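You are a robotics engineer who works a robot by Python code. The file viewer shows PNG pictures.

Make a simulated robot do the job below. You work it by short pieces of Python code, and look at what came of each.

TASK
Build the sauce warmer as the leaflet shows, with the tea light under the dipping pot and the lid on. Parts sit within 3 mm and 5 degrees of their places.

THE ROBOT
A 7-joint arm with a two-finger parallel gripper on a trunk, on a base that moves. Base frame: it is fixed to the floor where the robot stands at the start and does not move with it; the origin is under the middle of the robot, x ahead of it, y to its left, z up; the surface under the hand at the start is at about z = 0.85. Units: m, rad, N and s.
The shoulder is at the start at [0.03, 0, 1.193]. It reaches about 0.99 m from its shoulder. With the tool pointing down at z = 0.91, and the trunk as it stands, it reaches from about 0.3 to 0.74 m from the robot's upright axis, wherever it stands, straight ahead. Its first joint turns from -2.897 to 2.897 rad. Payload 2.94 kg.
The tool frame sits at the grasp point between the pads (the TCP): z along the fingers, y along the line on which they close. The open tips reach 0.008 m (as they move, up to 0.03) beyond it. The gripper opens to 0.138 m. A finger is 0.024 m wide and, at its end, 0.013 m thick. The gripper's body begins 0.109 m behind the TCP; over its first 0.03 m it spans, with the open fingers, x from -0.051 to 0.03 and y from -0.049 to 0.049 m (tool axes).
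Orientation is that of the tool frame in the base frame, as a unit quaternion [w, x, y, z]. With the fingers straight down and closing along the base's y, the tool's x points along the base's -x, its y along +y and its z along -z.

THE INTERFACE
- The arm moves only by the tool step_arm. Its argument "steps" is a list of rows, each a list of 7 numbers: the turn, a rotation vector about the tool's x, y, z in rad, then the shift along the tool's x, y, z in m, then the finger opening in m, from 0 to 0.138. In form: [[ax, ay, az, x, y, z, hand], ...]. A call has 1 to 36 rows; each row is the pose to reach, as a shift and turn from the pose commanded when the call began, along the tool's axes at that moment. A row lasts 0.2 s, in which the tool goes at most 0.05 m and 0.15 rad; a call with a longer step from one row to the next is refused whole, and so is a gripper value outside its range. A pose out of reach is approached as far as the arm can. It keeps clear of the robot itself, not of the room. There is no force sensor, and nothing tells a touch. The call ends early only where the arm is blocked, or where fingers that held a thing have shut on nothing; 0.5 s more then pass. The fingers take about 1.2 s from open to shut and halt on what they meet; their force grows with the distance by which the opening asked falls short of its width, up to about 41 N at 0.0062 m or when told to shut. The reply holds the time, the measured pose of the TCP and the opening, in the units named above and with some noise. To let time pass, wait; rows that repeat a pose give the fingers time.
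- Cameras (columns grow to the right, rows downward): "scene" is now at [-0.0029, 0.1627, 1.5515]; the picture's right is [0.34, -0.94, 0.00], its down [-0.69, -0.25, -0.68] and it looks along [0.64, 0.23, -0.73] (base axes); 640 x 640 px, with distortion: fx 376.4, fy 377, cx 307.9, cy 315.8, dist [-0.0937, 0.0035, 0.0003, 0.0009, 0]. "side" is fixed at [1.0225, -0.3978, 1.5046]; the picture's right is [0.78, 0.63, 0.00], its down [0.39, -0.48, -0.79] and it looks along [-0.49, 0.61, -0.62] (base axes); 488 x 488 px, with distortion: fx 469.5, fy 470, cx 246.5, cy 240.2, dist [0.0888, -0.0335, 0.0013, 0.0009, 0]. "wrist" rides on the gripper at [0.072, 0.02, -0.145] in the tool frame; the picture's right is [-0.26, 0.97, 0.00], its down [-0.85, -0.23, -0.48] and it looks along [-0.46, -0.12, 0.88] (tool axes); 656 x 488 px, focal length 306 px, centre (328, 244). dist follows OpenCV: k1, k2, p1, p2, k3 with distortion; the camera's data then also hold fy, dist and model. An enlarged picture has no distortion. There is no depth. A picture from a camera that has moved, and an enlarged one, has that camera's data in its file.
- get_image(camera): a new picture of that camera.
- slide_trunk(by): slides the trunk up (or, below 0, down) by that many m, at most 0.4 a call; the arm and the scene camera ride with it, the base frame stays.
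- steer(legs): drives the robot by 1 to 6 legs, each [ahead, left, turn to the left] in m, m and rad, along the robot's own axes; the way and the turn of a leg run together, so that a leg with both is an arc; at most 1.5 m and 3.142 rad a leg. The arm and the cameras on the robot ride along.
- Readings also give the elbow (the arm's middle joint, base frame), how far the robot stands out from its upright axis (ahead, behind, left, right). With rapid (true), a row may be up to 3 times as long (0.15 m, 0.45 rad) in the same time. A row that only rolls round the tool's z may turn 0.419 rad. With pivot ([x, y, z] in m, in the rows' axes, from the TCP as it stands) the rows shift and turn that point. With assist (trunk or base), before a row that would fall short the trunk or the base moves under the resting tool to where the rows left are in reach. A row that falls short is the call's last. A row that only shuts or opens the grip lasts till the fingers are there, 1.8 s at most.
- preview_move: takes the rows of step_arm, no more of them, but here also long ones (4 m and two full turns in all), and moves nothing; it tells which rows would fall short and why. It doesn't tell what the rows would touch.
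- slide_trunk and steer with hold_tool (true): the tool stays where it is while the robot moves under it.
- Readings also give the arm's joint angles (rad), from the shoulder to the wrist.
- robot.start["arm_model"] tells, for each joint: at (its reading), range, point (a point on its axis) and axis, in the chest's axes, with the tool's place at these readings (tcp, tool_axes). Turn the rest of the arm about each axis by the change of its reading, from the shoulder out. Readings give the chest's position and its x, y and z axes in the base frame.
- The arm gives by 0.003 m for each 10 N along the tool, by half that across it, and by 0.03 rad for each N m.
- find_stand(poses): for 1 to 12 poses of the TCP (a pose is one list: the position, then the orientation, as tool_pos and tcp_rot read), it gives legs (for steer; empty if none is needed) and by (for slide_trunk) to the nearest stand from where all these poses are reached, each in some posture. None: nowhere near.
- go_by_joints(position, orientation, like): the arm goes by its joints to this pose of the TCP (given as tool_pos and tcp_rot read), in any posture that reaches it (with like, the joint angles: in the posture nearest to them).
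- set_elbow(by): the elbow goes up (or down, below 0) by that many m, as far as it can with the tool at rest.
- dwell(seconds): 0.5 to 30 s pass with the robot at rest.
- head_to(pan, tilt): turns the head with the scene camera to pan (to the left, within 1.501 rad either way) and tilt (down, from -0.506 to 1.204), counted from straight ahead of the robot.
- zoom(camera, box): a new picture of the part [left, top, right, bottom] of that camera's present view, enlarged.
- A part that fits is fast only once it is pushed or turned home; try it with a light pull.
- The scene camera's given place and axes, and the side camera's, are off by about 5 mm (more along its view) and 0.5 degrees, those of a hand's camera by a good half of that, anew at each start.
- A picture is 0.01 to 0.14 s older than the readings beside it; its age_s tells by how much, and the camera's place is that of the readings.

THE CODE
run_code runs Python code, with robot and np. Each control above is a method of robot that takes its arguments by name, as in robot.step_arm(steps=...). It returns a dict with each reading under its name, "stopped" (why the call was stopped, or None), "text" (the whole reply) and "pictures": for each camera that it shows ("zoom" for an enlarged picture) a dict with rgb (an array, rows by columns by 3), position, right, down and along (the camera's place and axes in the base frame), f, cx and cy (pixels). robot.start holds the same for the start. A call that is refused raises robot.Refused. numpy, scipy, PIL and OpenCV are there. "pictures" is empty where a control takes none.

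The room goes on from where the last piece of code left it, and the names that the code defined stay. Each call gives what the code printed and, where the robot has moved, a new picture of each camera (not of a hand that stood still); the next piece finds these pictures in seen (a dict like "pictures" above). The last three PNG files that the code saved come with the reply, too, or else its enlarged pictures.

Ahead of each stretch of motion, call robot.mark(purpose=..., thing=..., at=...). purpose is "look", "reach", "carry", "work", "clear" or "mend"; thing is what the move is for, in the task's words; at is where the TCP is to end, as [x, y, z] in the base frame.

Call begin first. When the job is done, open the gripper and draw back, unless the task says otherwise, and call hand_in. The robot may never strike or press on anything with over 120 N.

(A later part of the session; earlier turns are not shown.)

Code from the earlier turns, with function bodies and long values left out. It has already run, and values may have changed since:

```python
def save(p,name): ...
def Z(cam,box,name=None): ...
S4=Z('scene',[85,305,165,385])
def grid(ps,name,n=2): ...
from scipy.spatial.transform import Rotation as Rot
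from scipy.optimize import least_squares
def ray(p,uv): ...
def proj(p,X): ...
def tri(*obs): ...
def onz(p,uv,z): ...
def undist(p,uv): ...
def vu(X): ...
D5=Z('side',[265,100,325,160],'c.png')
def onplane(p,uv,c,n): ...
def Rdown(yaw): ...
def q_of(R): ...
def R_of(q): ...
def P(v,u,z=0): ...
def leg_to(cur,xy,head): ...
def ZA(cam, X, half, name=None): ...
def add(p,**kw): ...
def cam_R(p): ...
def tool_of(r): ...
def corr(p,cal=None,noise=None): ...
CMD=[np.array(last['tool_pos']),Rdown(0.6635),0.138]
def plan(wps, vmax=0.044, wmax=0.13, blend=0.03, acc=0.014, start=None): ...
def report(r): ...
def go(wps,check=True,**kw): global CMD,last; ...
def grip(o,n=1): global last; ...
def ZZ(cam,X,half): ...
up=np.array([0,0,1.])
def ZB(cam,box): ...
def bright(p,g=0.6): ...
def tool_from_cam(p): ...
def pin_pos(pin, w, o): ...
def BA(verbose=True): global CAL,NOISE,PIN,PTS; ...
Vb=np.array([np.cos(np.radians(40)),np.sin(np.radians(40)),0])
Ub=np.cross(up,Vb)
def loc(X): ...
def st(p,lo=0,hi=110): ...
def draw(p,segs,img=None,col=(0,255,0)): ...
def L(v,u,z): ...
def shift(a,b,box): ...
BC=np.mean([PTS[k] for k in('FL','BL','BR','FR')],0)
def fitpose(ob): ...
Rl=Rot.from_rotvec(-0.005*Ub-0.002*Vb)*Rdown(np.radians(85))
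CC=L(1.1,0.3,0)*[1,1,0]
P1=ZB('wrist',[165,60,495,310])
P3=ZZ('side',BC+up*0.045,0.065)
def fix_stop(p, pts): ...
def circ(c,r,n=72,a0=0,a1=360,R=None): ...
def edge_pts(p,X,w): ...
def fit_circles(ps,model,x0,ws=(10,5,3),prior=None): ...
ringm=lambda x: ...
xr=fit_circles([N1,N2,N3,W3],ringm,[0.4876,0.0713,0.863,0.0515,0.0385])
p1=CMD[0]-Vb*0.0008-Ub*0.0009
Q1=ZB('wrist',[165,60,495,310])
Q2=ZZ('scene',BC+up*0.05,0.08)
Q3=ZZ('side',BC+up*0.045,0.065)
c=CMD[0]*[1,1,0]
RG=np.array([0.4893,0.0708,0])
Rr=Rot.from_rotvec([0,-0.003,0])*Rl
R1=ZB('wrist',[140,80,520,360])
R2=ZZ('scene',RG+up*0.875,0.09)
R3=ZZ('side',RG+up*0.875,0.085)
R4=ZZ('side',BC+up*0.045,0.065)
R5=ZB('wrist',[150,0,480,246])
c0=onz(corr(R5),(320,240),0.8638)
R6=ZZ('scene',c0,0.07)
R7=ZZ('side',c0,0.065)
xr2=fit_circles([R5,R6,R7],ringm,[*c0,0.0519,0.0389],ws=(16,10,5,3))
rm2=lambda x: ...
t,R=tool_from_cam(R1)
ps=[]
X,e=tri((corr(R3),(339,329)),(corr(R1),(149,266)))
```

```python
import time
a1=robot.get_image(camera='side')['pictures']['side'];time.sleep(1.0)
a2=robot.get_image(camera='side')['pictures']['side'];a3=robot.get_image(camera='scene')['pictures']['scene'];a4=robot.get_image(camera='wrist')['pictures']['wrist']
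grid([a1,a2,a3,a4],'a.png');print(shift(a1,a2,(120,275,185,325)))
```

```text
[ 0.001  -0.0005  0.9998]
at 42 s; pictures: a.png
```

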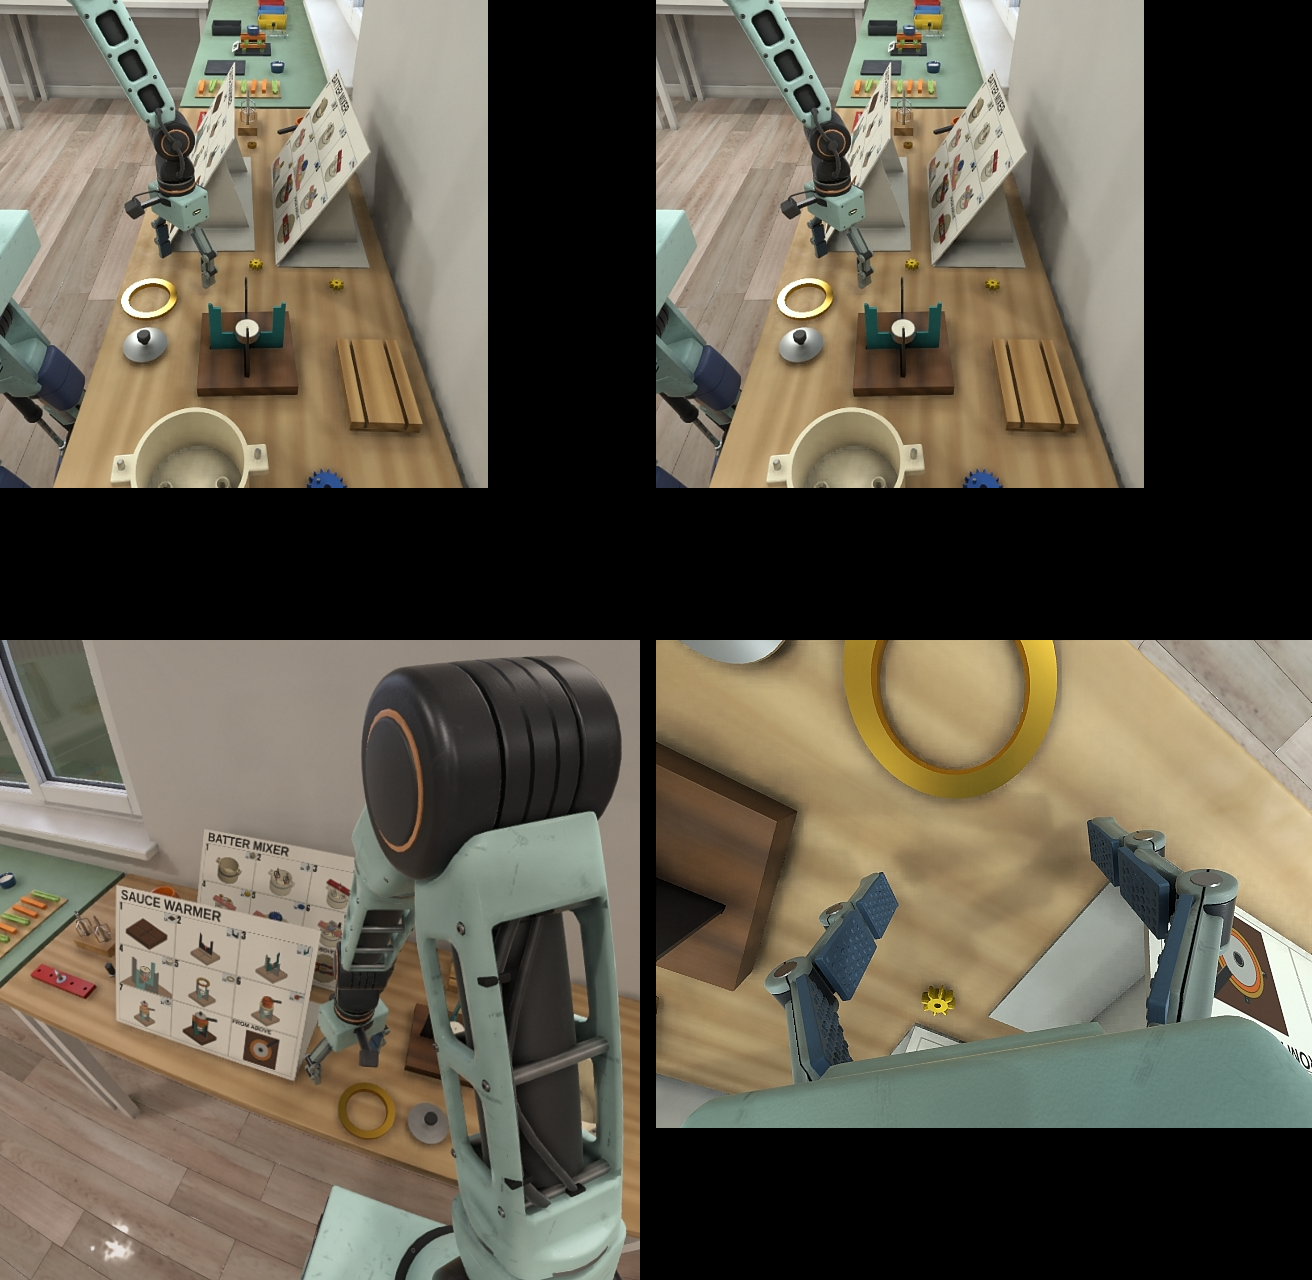

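```python
c0=onz(corr(R6),(391,463),0.8638);print(c0)
R6=ZZ('scene',c0,0.07);R7=ZZ('side',c0,0.065);R5=ZB('wrist',[150,0,480,246])
xr2=fit_circles([R5,R6,R7],ringm,[*c0,0.0519,0.0389],ws=(16,10,5,3))
for p in (R5,R6,R7): fit_circles([p],rm2,xr2[:2])
grid([draw(p,ringm(xr2)) for p in(R5,R6,R7)],'a.png');print(xr2[:3]-xr[:3],vu(xr2[:3]))
RG=xr2[:3]*[1,1,0]
print(robot.preview_move(steps=plan([(RG+up*0.893,Rr,0.12),(RG+up*0.873,Rr,0.12),(RG+up*1.02,Rr,0.12),(CC+up*1.02,Rr,0.12)]))['text'])
```

```text
[ 0.4754 -0.0159  0.8638]
fit [ 0.4756 -0.0146  0.864   0.0519  0.0389] med res 0.4202260745400992 363
fit [ 0.4758 -0.0145] med res 0.26701288543773344 95
fit [ 0.4757 -0.0145] med res 0.17005559200011333 134
fit [ 0.4753 -0.0152] med res 0.24585057623582762 144
[-0.0139 -0.0856  0.0001] [ 0.3658 -0.3043  0.864 ]
every row is in reach
at 42 s; pictures: scene, wrist, side, a.png
```

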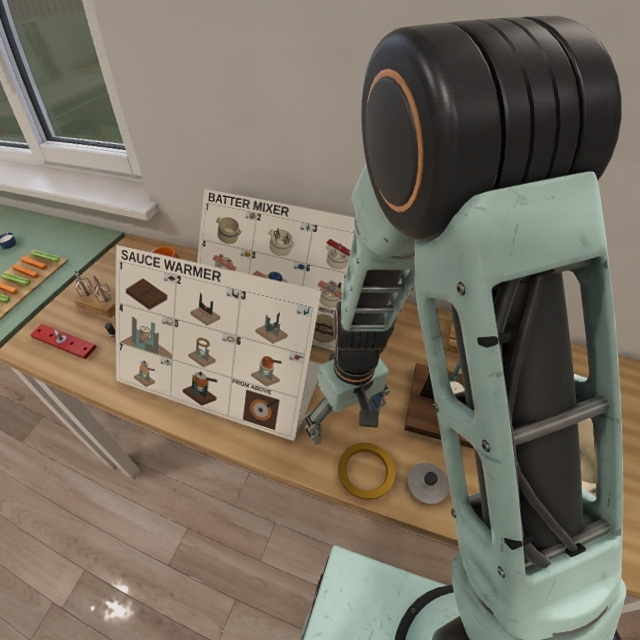

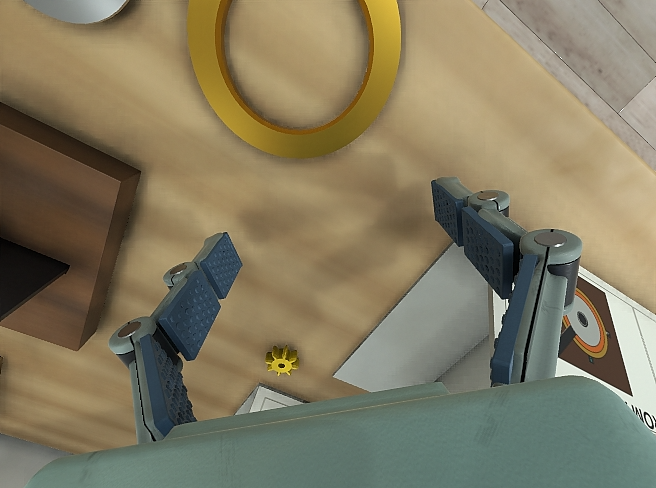

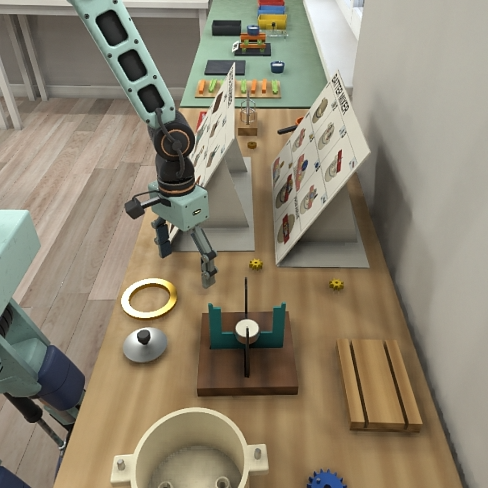

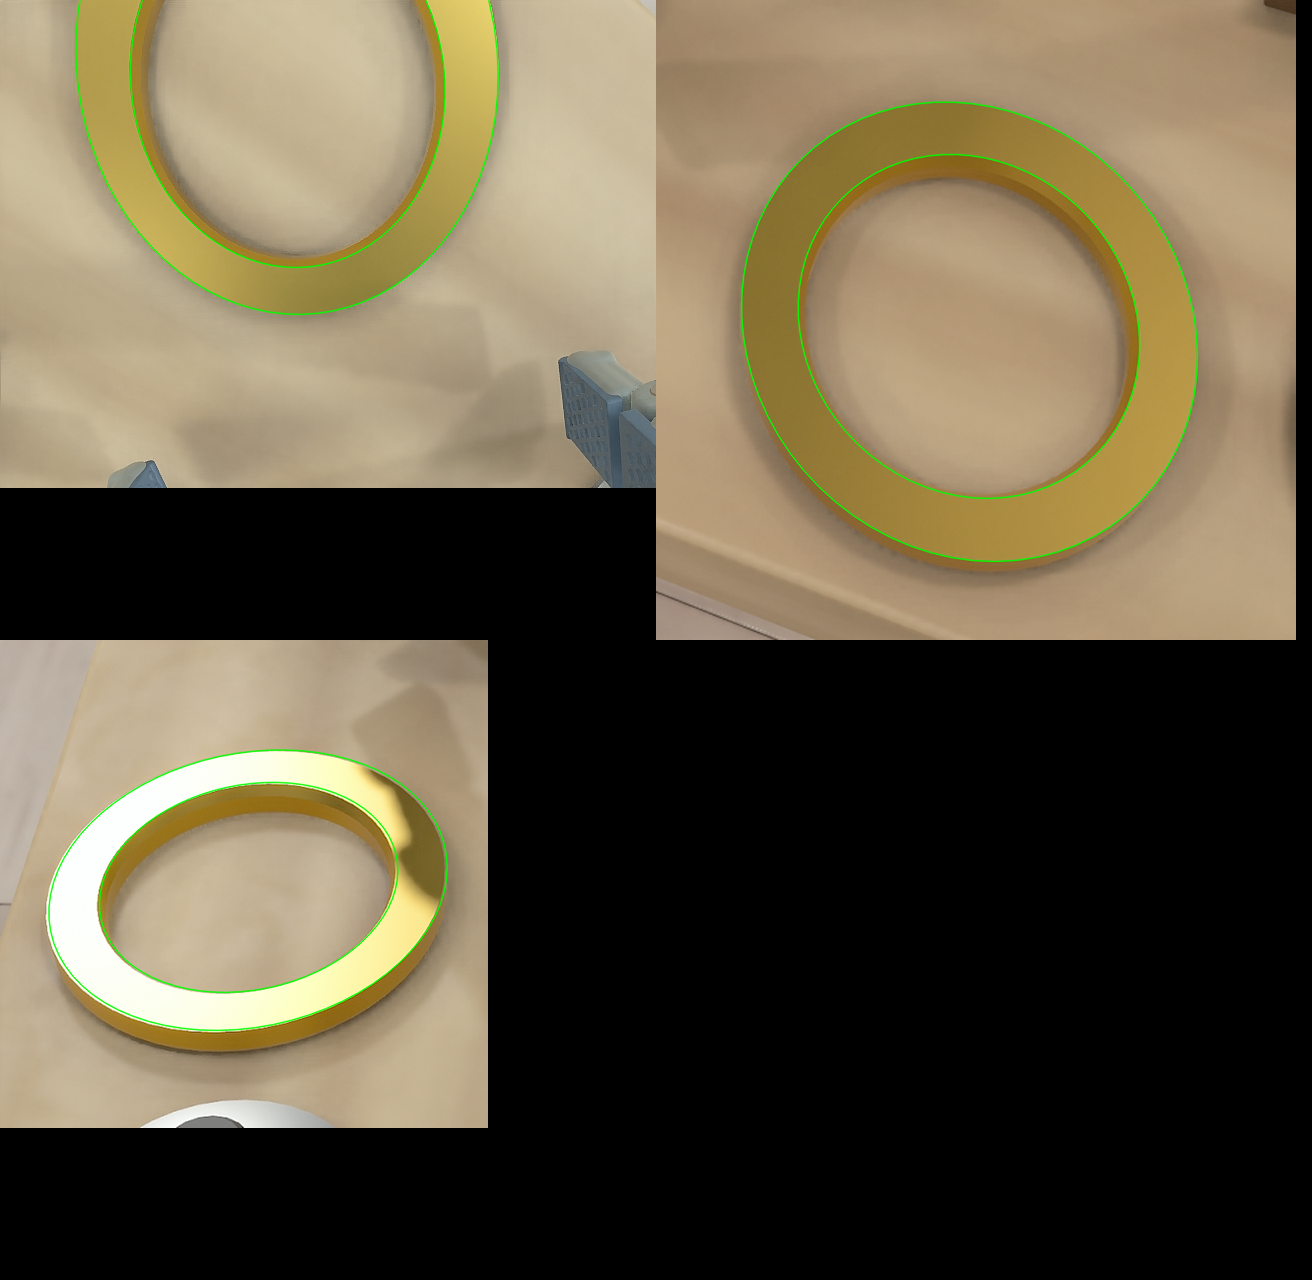

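```python
CMD[0]=CMD[0]+np.array([-0.0003,0.0015,0])
robot.mark(purpose='reach',thing='ring',at=(RG+up*0.875).tolist())
go([(RG+up*0.895,Rr,0.12,0.03),(RG+up*0.8752,Rr,0.12,0.012)],blend=0.012)
U1=ZB('wrist',[140,80,520,360]);U2=ZZ('scene',RG+up*0.875,0.09);U3=ZZ('side',RG+up*0.875,0.085)
grid([draw(p,ringm(xr2),p['rgb'].copy()) for p in(U1,U2,U3)],'a.png');print(tool_from_cam(U1)[0]-CMD[0],(tool_from_cam(U1)[1]*Rdown(np.radians(85)).inv()).as_rotvec())
x=fit_circles([U1],ringm,xr2,prior=lambda x:(x[3:]-xr2[3:])*1e6);t,R=tool_from_cam(U1);print(R.inv().apply(x[:3]-t))
```

```text
7 rows
t 43.8 stopped None pos [ 0.476  -0.0157  0.8767] err mm [ 0.4 -1.1  1.5] rot err mrad [0.9 2.3 3.8] open 0.1181 q [-0.621, 0.511, -0.087, 2.496, 0.291, 0.136, -0.564] trunk [-0.413, 0.04]
[0.0019 0.0011 0.0011] [ 0.0027 -0.0055  0.0023]
fit [ 0.4772 -0.0131  0.8635  0.0519  0.0389] med res 0.1596732361689835 130
[-0.0002  0.0005  0.0129]
at 44 s; pictures: scene, wrist, side, a.png
```

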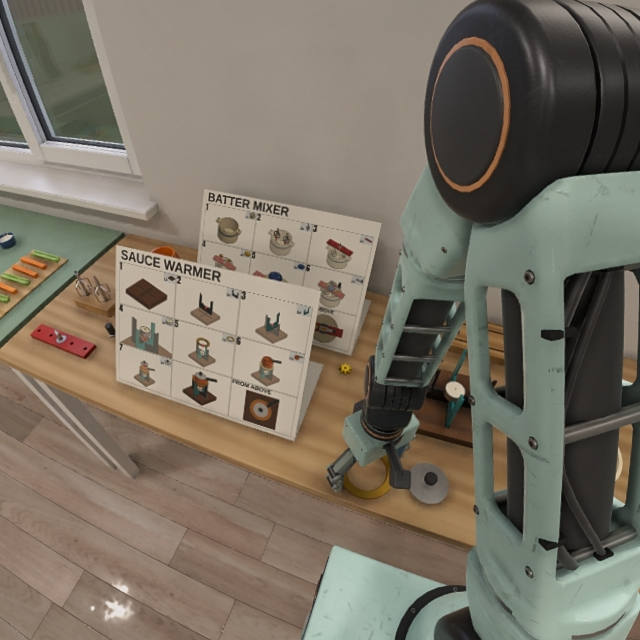

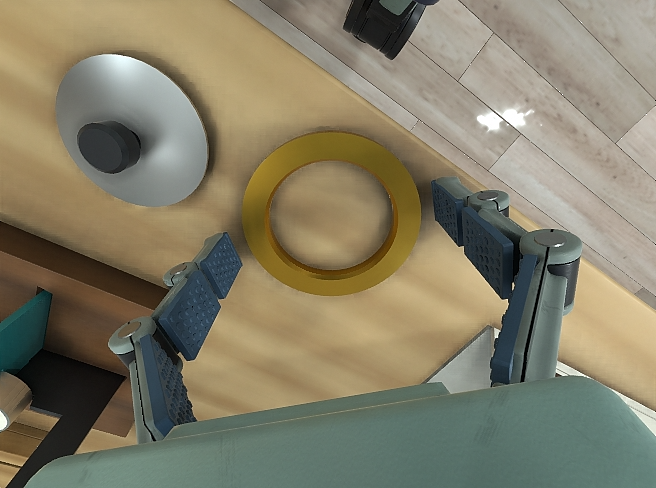

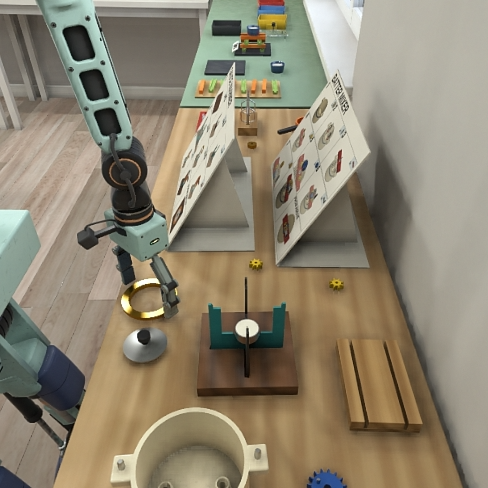

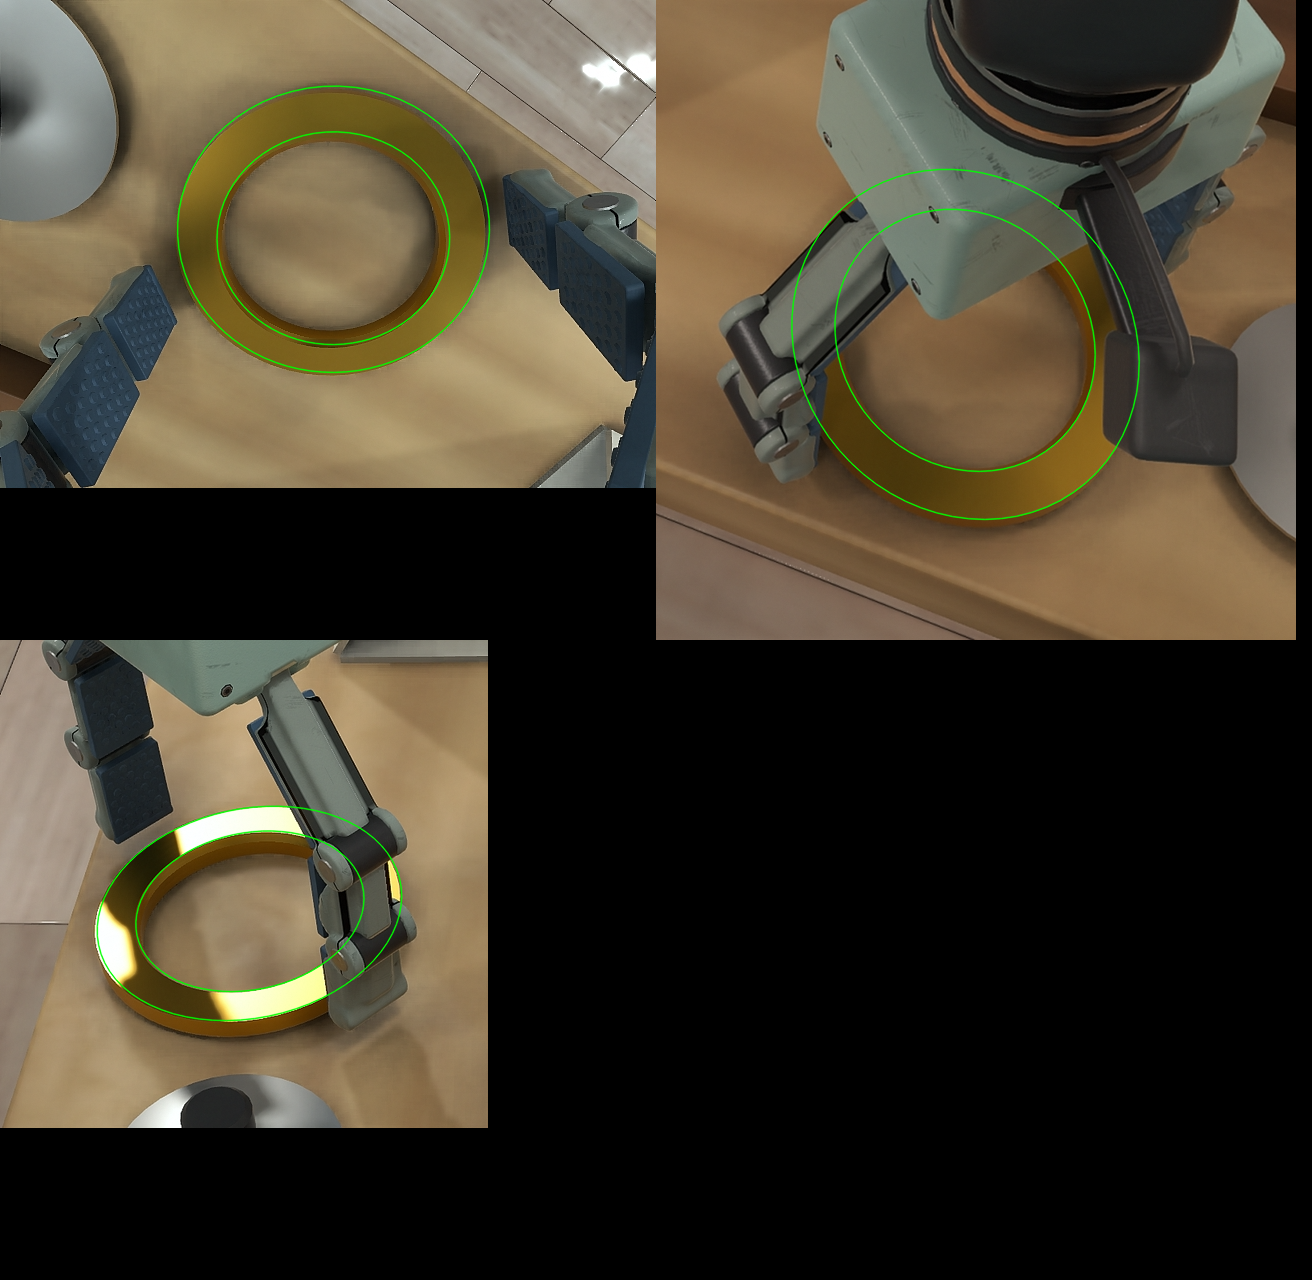

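```python
LD1=ZB('wrist',[20,40,250,215]);U1pts=x[:3]-xr2[:3]
go([(CMD[0]-up*0.0029+Rr.apply([0,0.0004,0]),Rr,0.110)])
grip(0.097)
U1b=ZB('wrist',[140,80,520,360]);U2b=ZZ('scene',RG+up*0.875,0.09);U3b=ZZ('side',RG+up*0.875,0.085)
grid([U1b,U2b,U3b],'a.png')
x=fit_circles([U1b],ringm,xr2,prior=lambda x:(x[3:]-xr2[3:])*1e6);t,R=tool_from_cam(U1b);ring_t=R.inv().apply(x[:3]-t);print(ring_t)
```

```text
2 rows
t 44.4 stopped None pos [ 0.4762 -0.0169  0.8751] err mm [ 1.  -2.3  2.8] rot err mrad [0.9 2.3 3.8] open 0.1098 q [-0.621, 0.52, -0.082, 2.494, 0.293, 0.127, -0.564] trunk [-0.413, 0.04]
t 44.9 stopped None pos [ 0.4759 -0.0151  0.8729] err mm [ 0.7 -0.5  0.6] rot err mrad [0.9 2.3 3.8] open 0.1036 q [-0.62, 0.524, -0.08, 2.494, 0.293, 0.126, -0.564] trunk [-0.413, 0.04]
fit [ 0.4749 -0.016   0.864   0.0519  0.0389] med res 0.1433536258002347 130
[ 0.0004 -0.0001  0.0098]
at 45 s; pictures: scene, wrist, side, a.png
```

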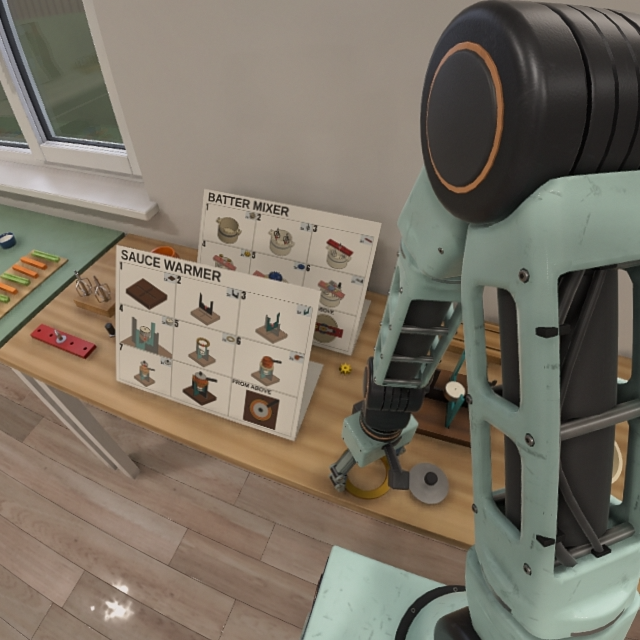

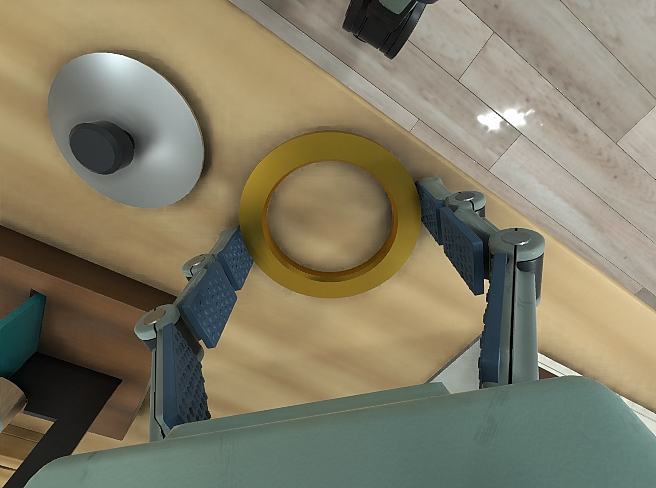

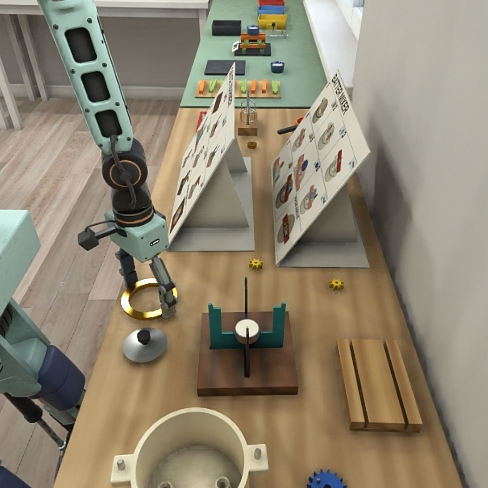

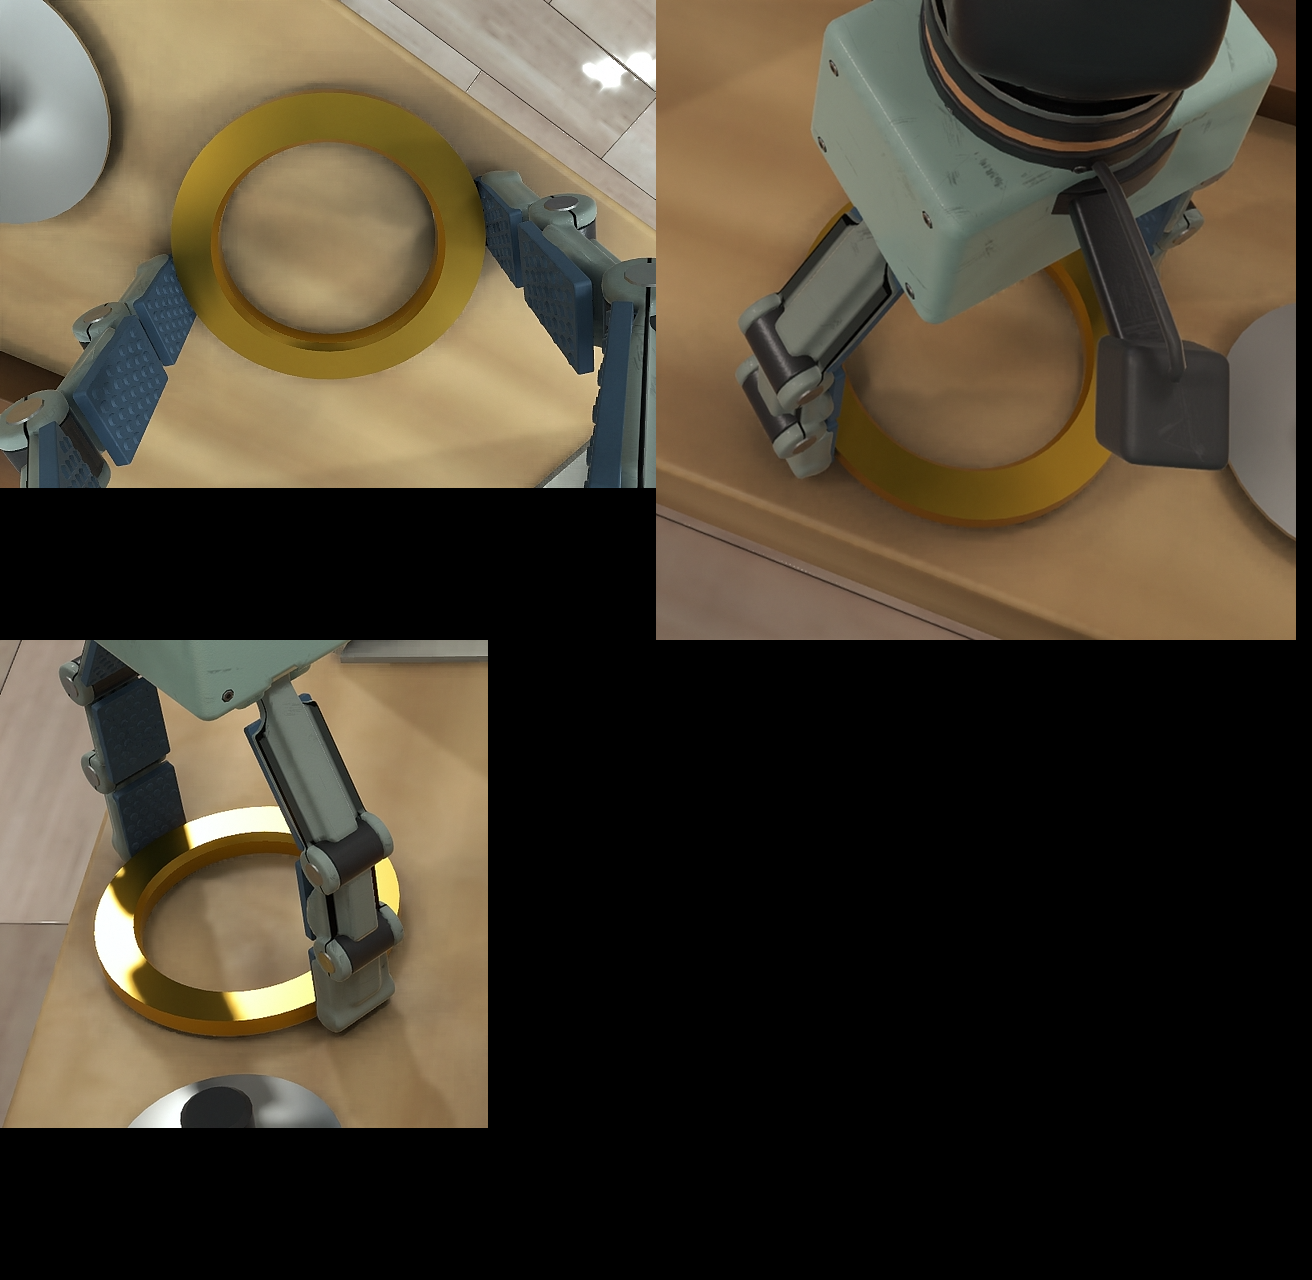

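```python
g=CMD[0]*[1,1,0];pt=L(0.9,0.1,0)*[1,1,0]
robot.mark(purpose='carry',thing='ring',at=(pt+up*0.986).tolist())
go([(g+up*0.90,Rr,0.097,0.025),(g*0.85+pt*0.15+up*1.02,Rr,0.097),(pt+up*1.035,Rr,0.097),(pt+up*1.0,Rr,0.097,0.02)],blend=0.022)
V1=ZB('wrist',[170,90,490,330]);V2=ZZ('scene',BC+up*0.1,0.08);V3=ZZ('side',BC+up*0.1,0.075)
c0=CMD[0]-up*0.0095
xs=[fit_circles([p],ringm,[*c0,0.0519,0.0389],prior=lambda x:np.r_[(x[3:]-xr2[3:])*1e6,(x[2]-c0[2])*1e4*(p['cam']!='wrist')]) for p in(V1,V2,V3)]
print([loc(x[:3]) for x in xs]);t,R=tool_from_cam(V1);print(R.inv().apply(xs[0][:3]-t))
grid([draw(p,ringm(x)) for p,x in zip((V1,V2,V3),xs)],'a.png')
```

```text
13 rows
t 47.9 stopped None pos [ 0.7006 -0.0003  1.0018] err mm [ 1.1 -1.2  1.8] rot err mrad [0.9 2.3 3.8] open 0.103 q [-0.401, 0.435, -0.419, 2.007, 0.255, 0.745, -0.993] trunk [-0.413, 0.04]
fit [ 0.6997 -0.0014  0.9917  0.0519  0.0389] med res 0.1824189069210846 136
fit [ 0.7011 -0.0003  0.9905  0.0519  0.0389] med res 0.2582299943559982 111
fit [0.6993 0.0005 0.9905 0.0519 0.0389] med res 0.26203945219651326 130
[array([ -0.4,  -1.8, 115.5]), array([  1.3,  -1.9, 114.4]), array([  0.4,  -0.1, 114.3])]
[ 0.0004 -0.0001  0.0099]
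at 48 s; pictures: scene, wrist, side, a.png
```

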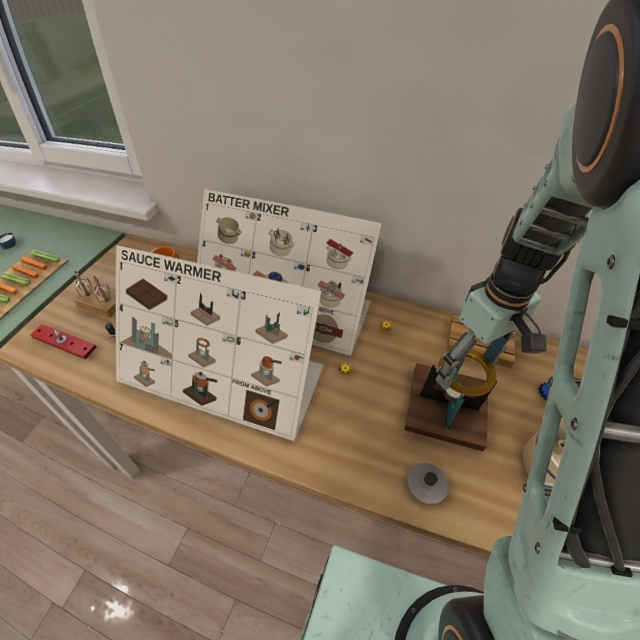

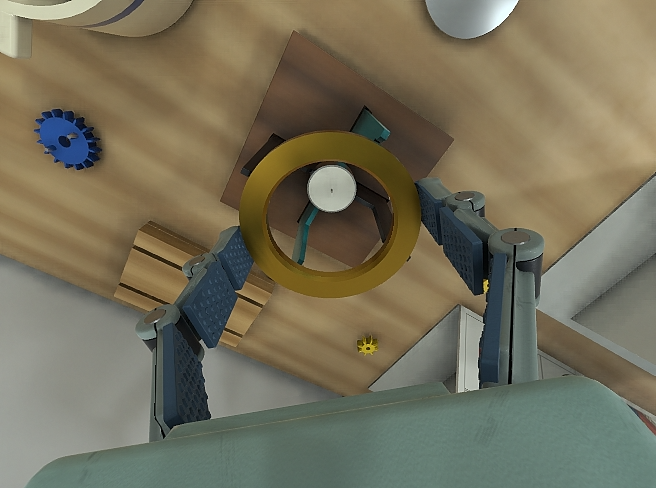

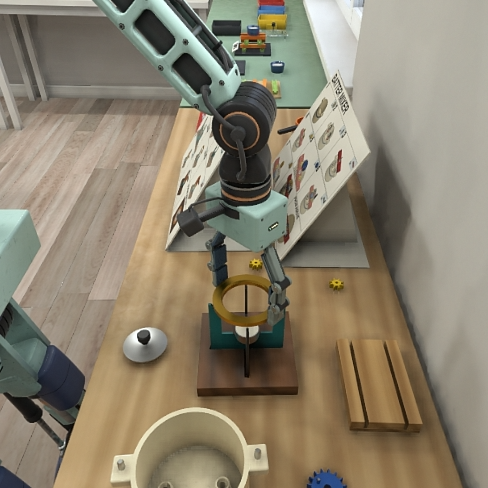

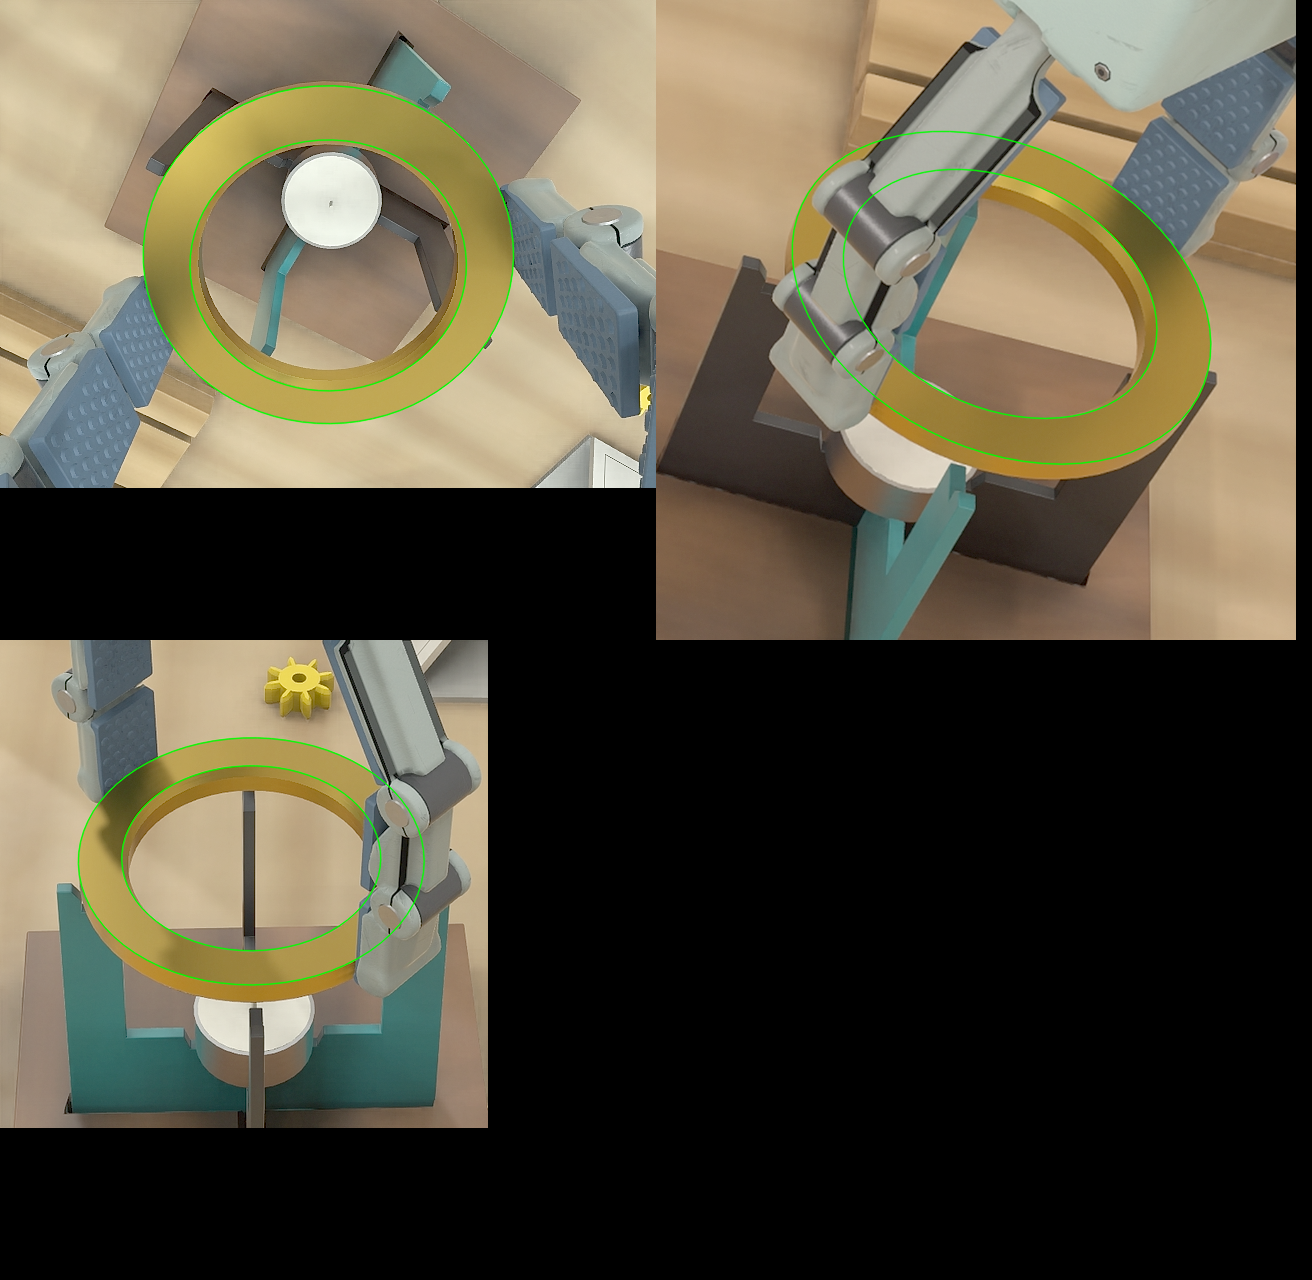

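```python
fix_stop(V1,[(PTS['FL'],(581,100)),(PTS['BR'],(105,227)),(PTS['BL'],(381,364))])
pr=lambda x:(x[3:]-xr2[3:])*1e6
xa=fit_circles([V1],ringm,xs[0],prior=pr);xb_=fit_circles([V2,V3],ringm,xs[2],prior=pr,ws=(12,8,5,3));xc=fit_circles([V1,V2,V3],ringm,xs[2],prior=pr)
print(loc(xa[:3]),loc(xb_[:3]),loc(xc[:3]))
print('teal front tab',loc(tri((corr(V1),(445,88)),(corr(V2),(310,502)),(corr(V3),(64,247)))[0]))
print('black R tab',loc(tri((corr(V1),(156,167)),(corr(V3),(257,389)))[0]))
print('black scene',loc(onplane(corr(V2),(86,264),L(-1.1,0,0),Vb)),loc(onplane(corr(V2),(560,383),L(-1.1,0,0),Vb)))
grid([draw(p,ringm(xc)) for p in (V1,V2,V3)],'a.png')
```

```text
('wrist', 26) [ 0.1   0.67  0.46  0.45 -0.12  0.04] [-0.7  0.5 -0.7 -0.6  1.8  0.8]
fit [ 0.6998 -0.0006  0.9922  0.0519  0.0389] med res 0.20599837085900413 136
fit [ 0.7001 -0.0006  0.9918  0.0519  0.0389] med res 0.27016148578542953 240
fit [ 0.7    -0.0006  0.9918  0.0519  0.0389] med res 0.3376161719762323 368
[  0.2  -1.3 116. ] [  0.4  -1.4 115.6] [  0.3  -1.3 115.7]
teal front tab [-57.1   0.6 101.2]
black R tab [  0.8 -57.2 101.1]
black scene [ -1.1  59.8 101.7] [ -1.1 -59.7 101.3]
at 48 s; pictures: a.png
```

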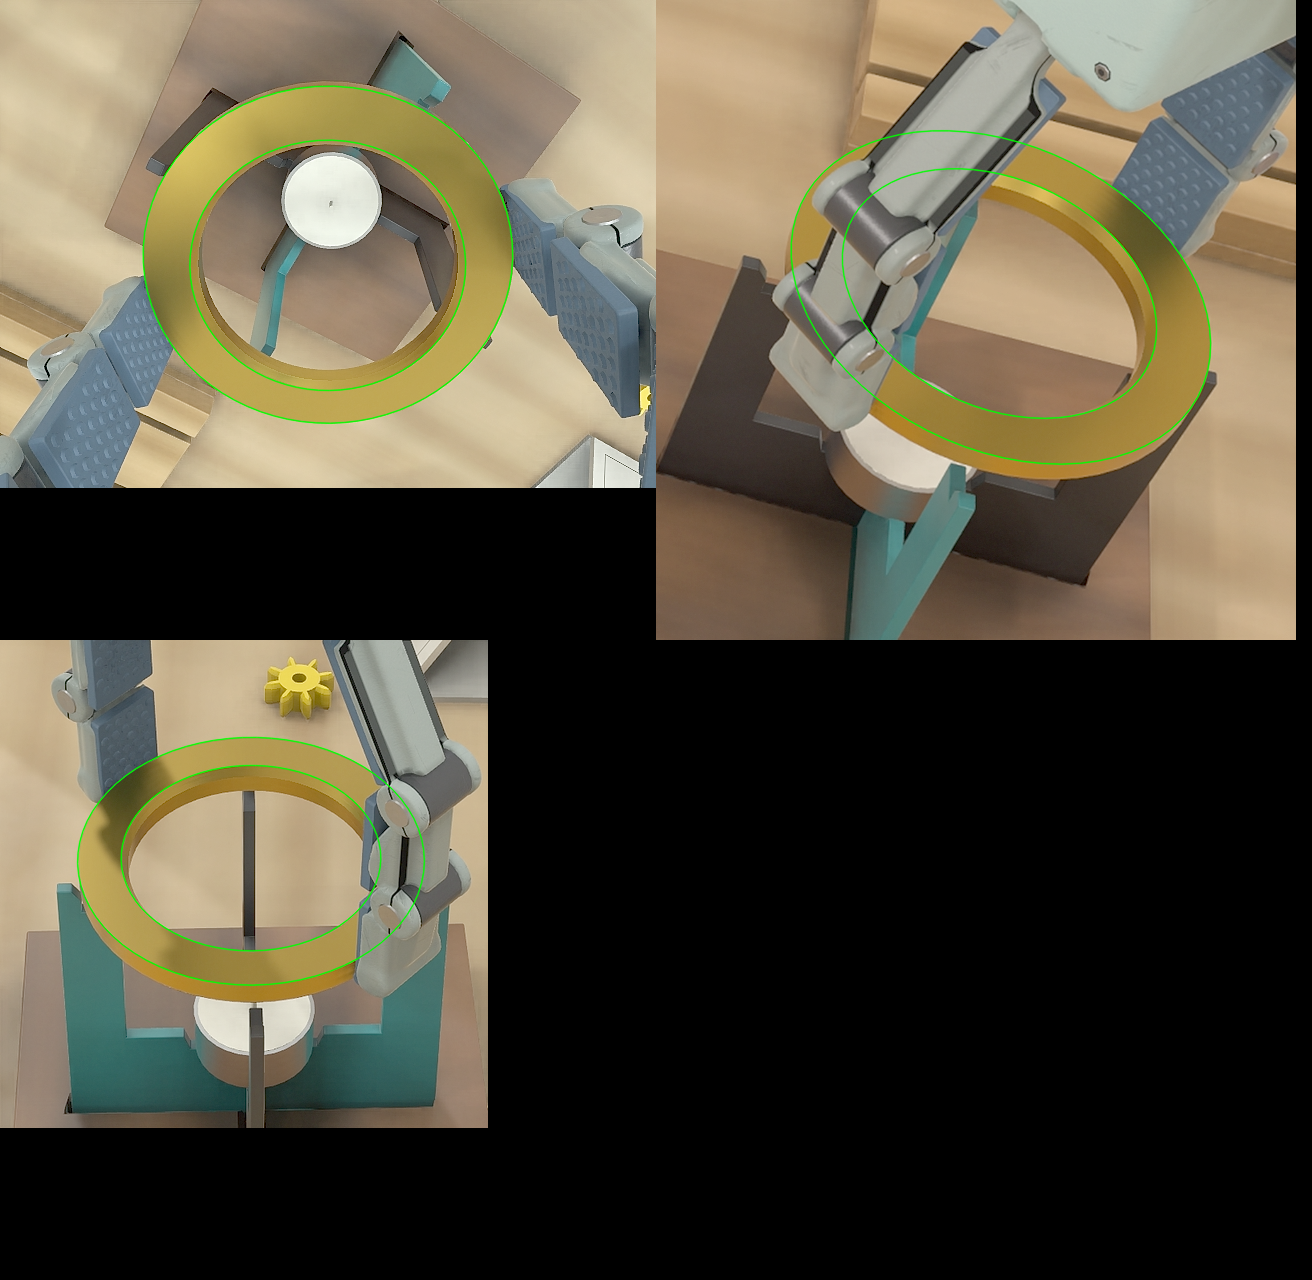

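```python
p1=CMD[0]+Vb*0.0009+Ub*0.0014
go([(p1-up*0.005,Rr,0.097,0.008),(p1-up*0.016,Rr,0.097,0.005)],blend=0.003)
X1=ZB('wrist',[170,90,490,330]);X2=ZZ('scene',BC+up*0.1,0.08);X3=ZZ('side',BC+up*0.1,0.075)
xc=fit_circles([X2,X3],ringm,[*L(1.2,0.1,100.5),0.0519,0.0389],prior=pr);print(loc(xc[:3]))
grid([bright(p) for p in (X1,X2,X3)],'a.png')
```

```text
4 rows
t 49.0 stopped None pos [0.7003 0.0027 0.9868] err mm [1.  0.1 2.8] rot err mrad [3.7 2.2 1. ] open 0.103 q [-0.419, 0.471, -0.435, 2.011, 0.295, 0.716, -1.021] trunk [-0.413, 0.04]
fit [0.6989 0.002  0.9775 0.0519 0.0389] med res 0.2436023118056861 241
[  1.2   1.3 101.3]
at 49 s; pictures: scene, wrist, side, a.png
```

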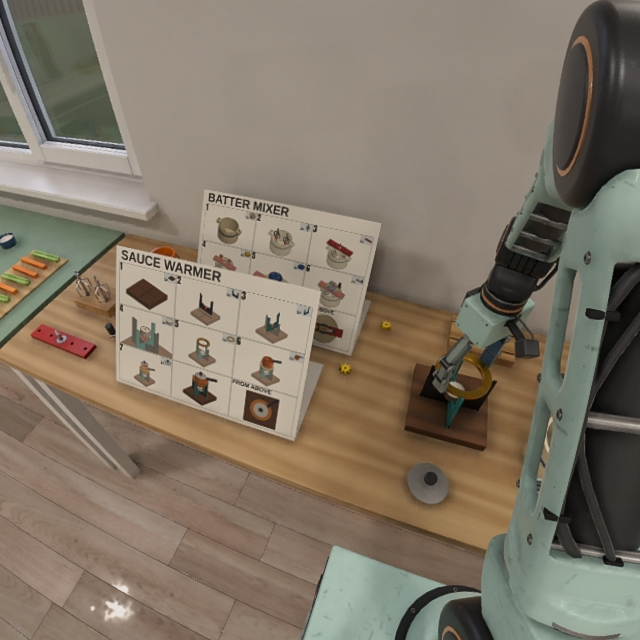

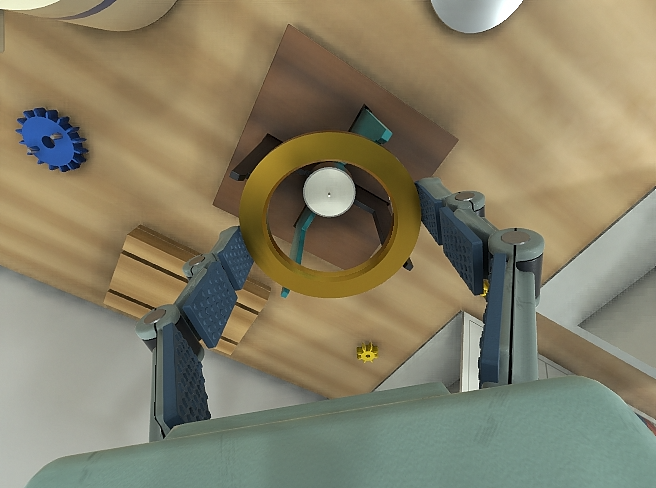

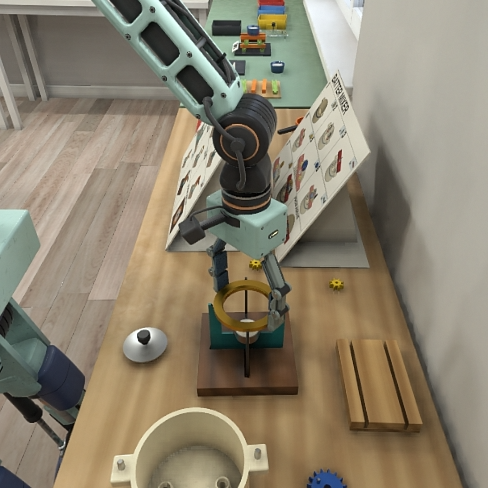

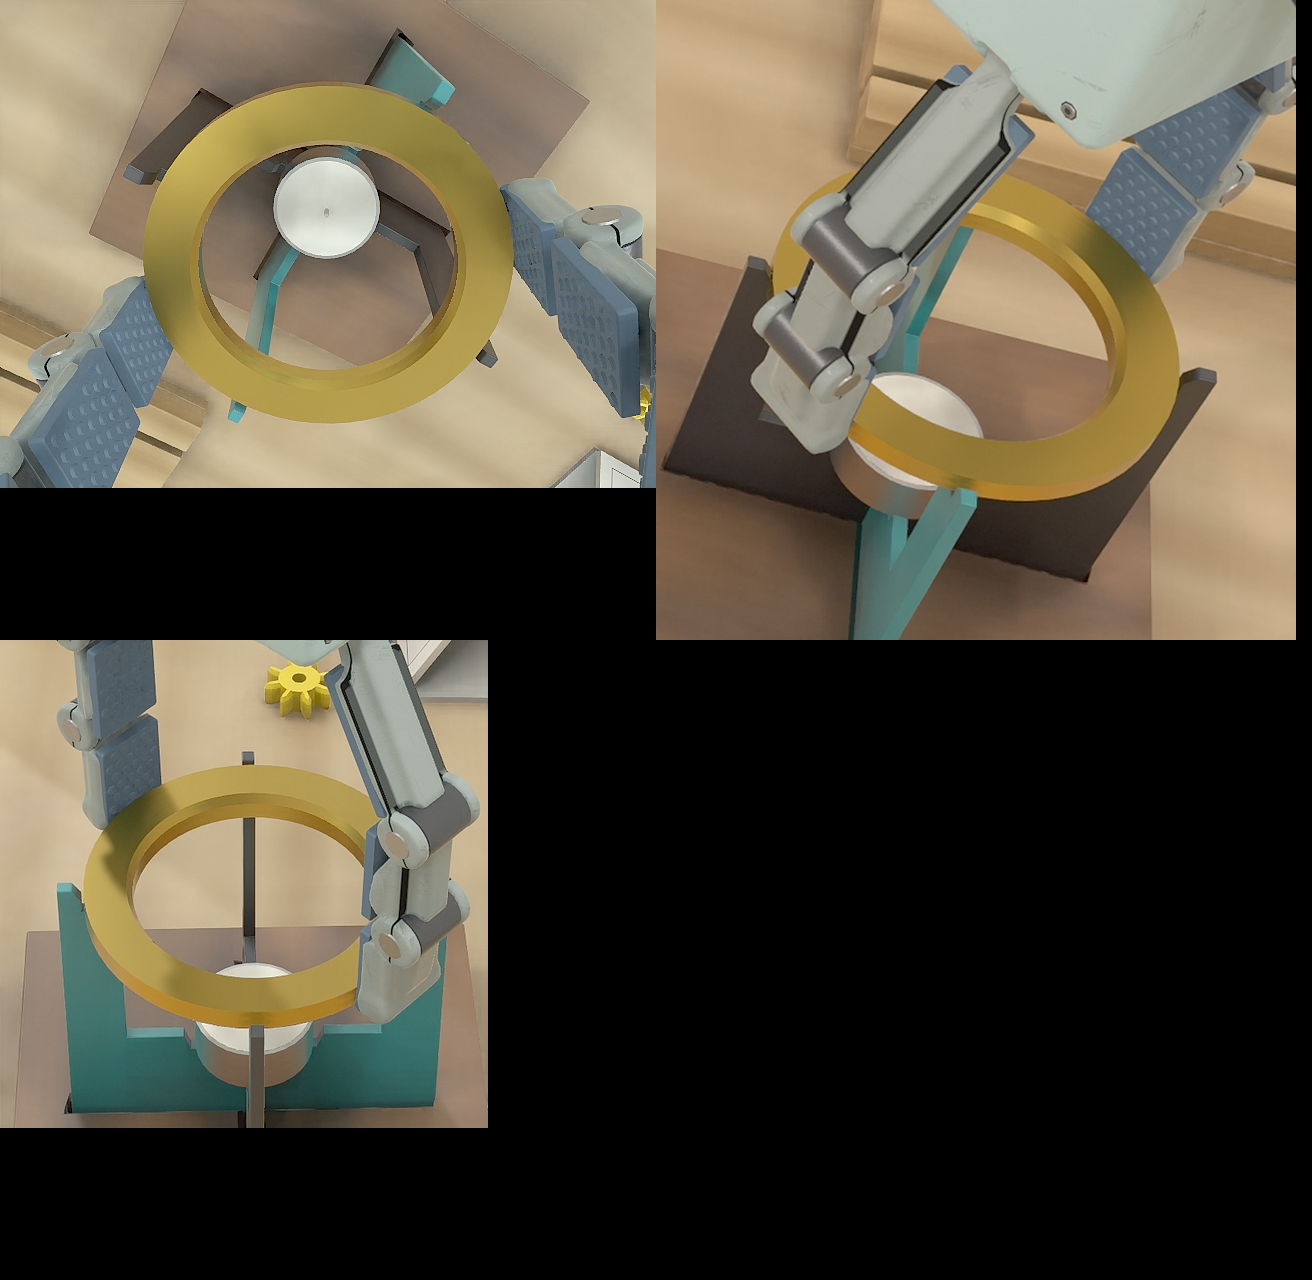

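```python
Y1=ZZ('scene',np.array([0.34,0.7415,0.915]),0.07)
rim=lambda x:[circ(x[:3],x[3])]
pts=[(S4,(131,305)),(S4,(300,183)),(S4,(390,245)),(S4,(225,371)),(S4,(190,222)),(S4,(360,200)),(S4,(160,352)),(D5,(247,182)),(D5,(300,136)),(D5,(265,150))]
def res(x): return [np.linalg.norm(onz(corr(p),uv,x[2])[:2]-x[:2])-x[3] for p,uv in pts]
s=least_squares(res,[0.34,0.74,0.915,0.036]);xp=s.x;print(xp,vu(xp[:3]),np.round(s.fun*1000,1))
he,e=tri((corr(S4),(467,481)),(corr(D5),(112,262)));print(he,e,np.degrees(np.arctan2(*(he-xp[:3])[[1,0]])),np.linalg.norm((he-xp[:3])[:2]))
grid([draw(p,rim(xp)) for p in(S4,D5,Y1)],'a.png')
poses=[[*xp[:2],0.92]+q_of(Rdown(np.radians(60))),[*xp[:2],1.05]+q_of(Rdown(np.radians(60))),[*BC[:2],1.0]+q_of(Rdown(np.radians(-5))),[*BC[:2],1.1]+q_of(Rdown(np.radians(-5)))]
print(robot.find_stand(poses=[[float(a) for a in p] for p in poses])['text'])
```

```text
[0.3401 0.7357 0.9179 0.0359] [0.721  0.3704 0.9179] [ 0.7  0.7 -0.7 -1.   0.5 -1.  -1.5  2.8 -0.  -0.5]
[0.3038 0.6402 0.9082] [0.5992 0.5992] -110.82795757491529 0.10222446950514608
legs: [[0.075, 0.45, 0.0]]
by: 0.0
at 49 s; pictures: scene, wrist, side, a.png
```

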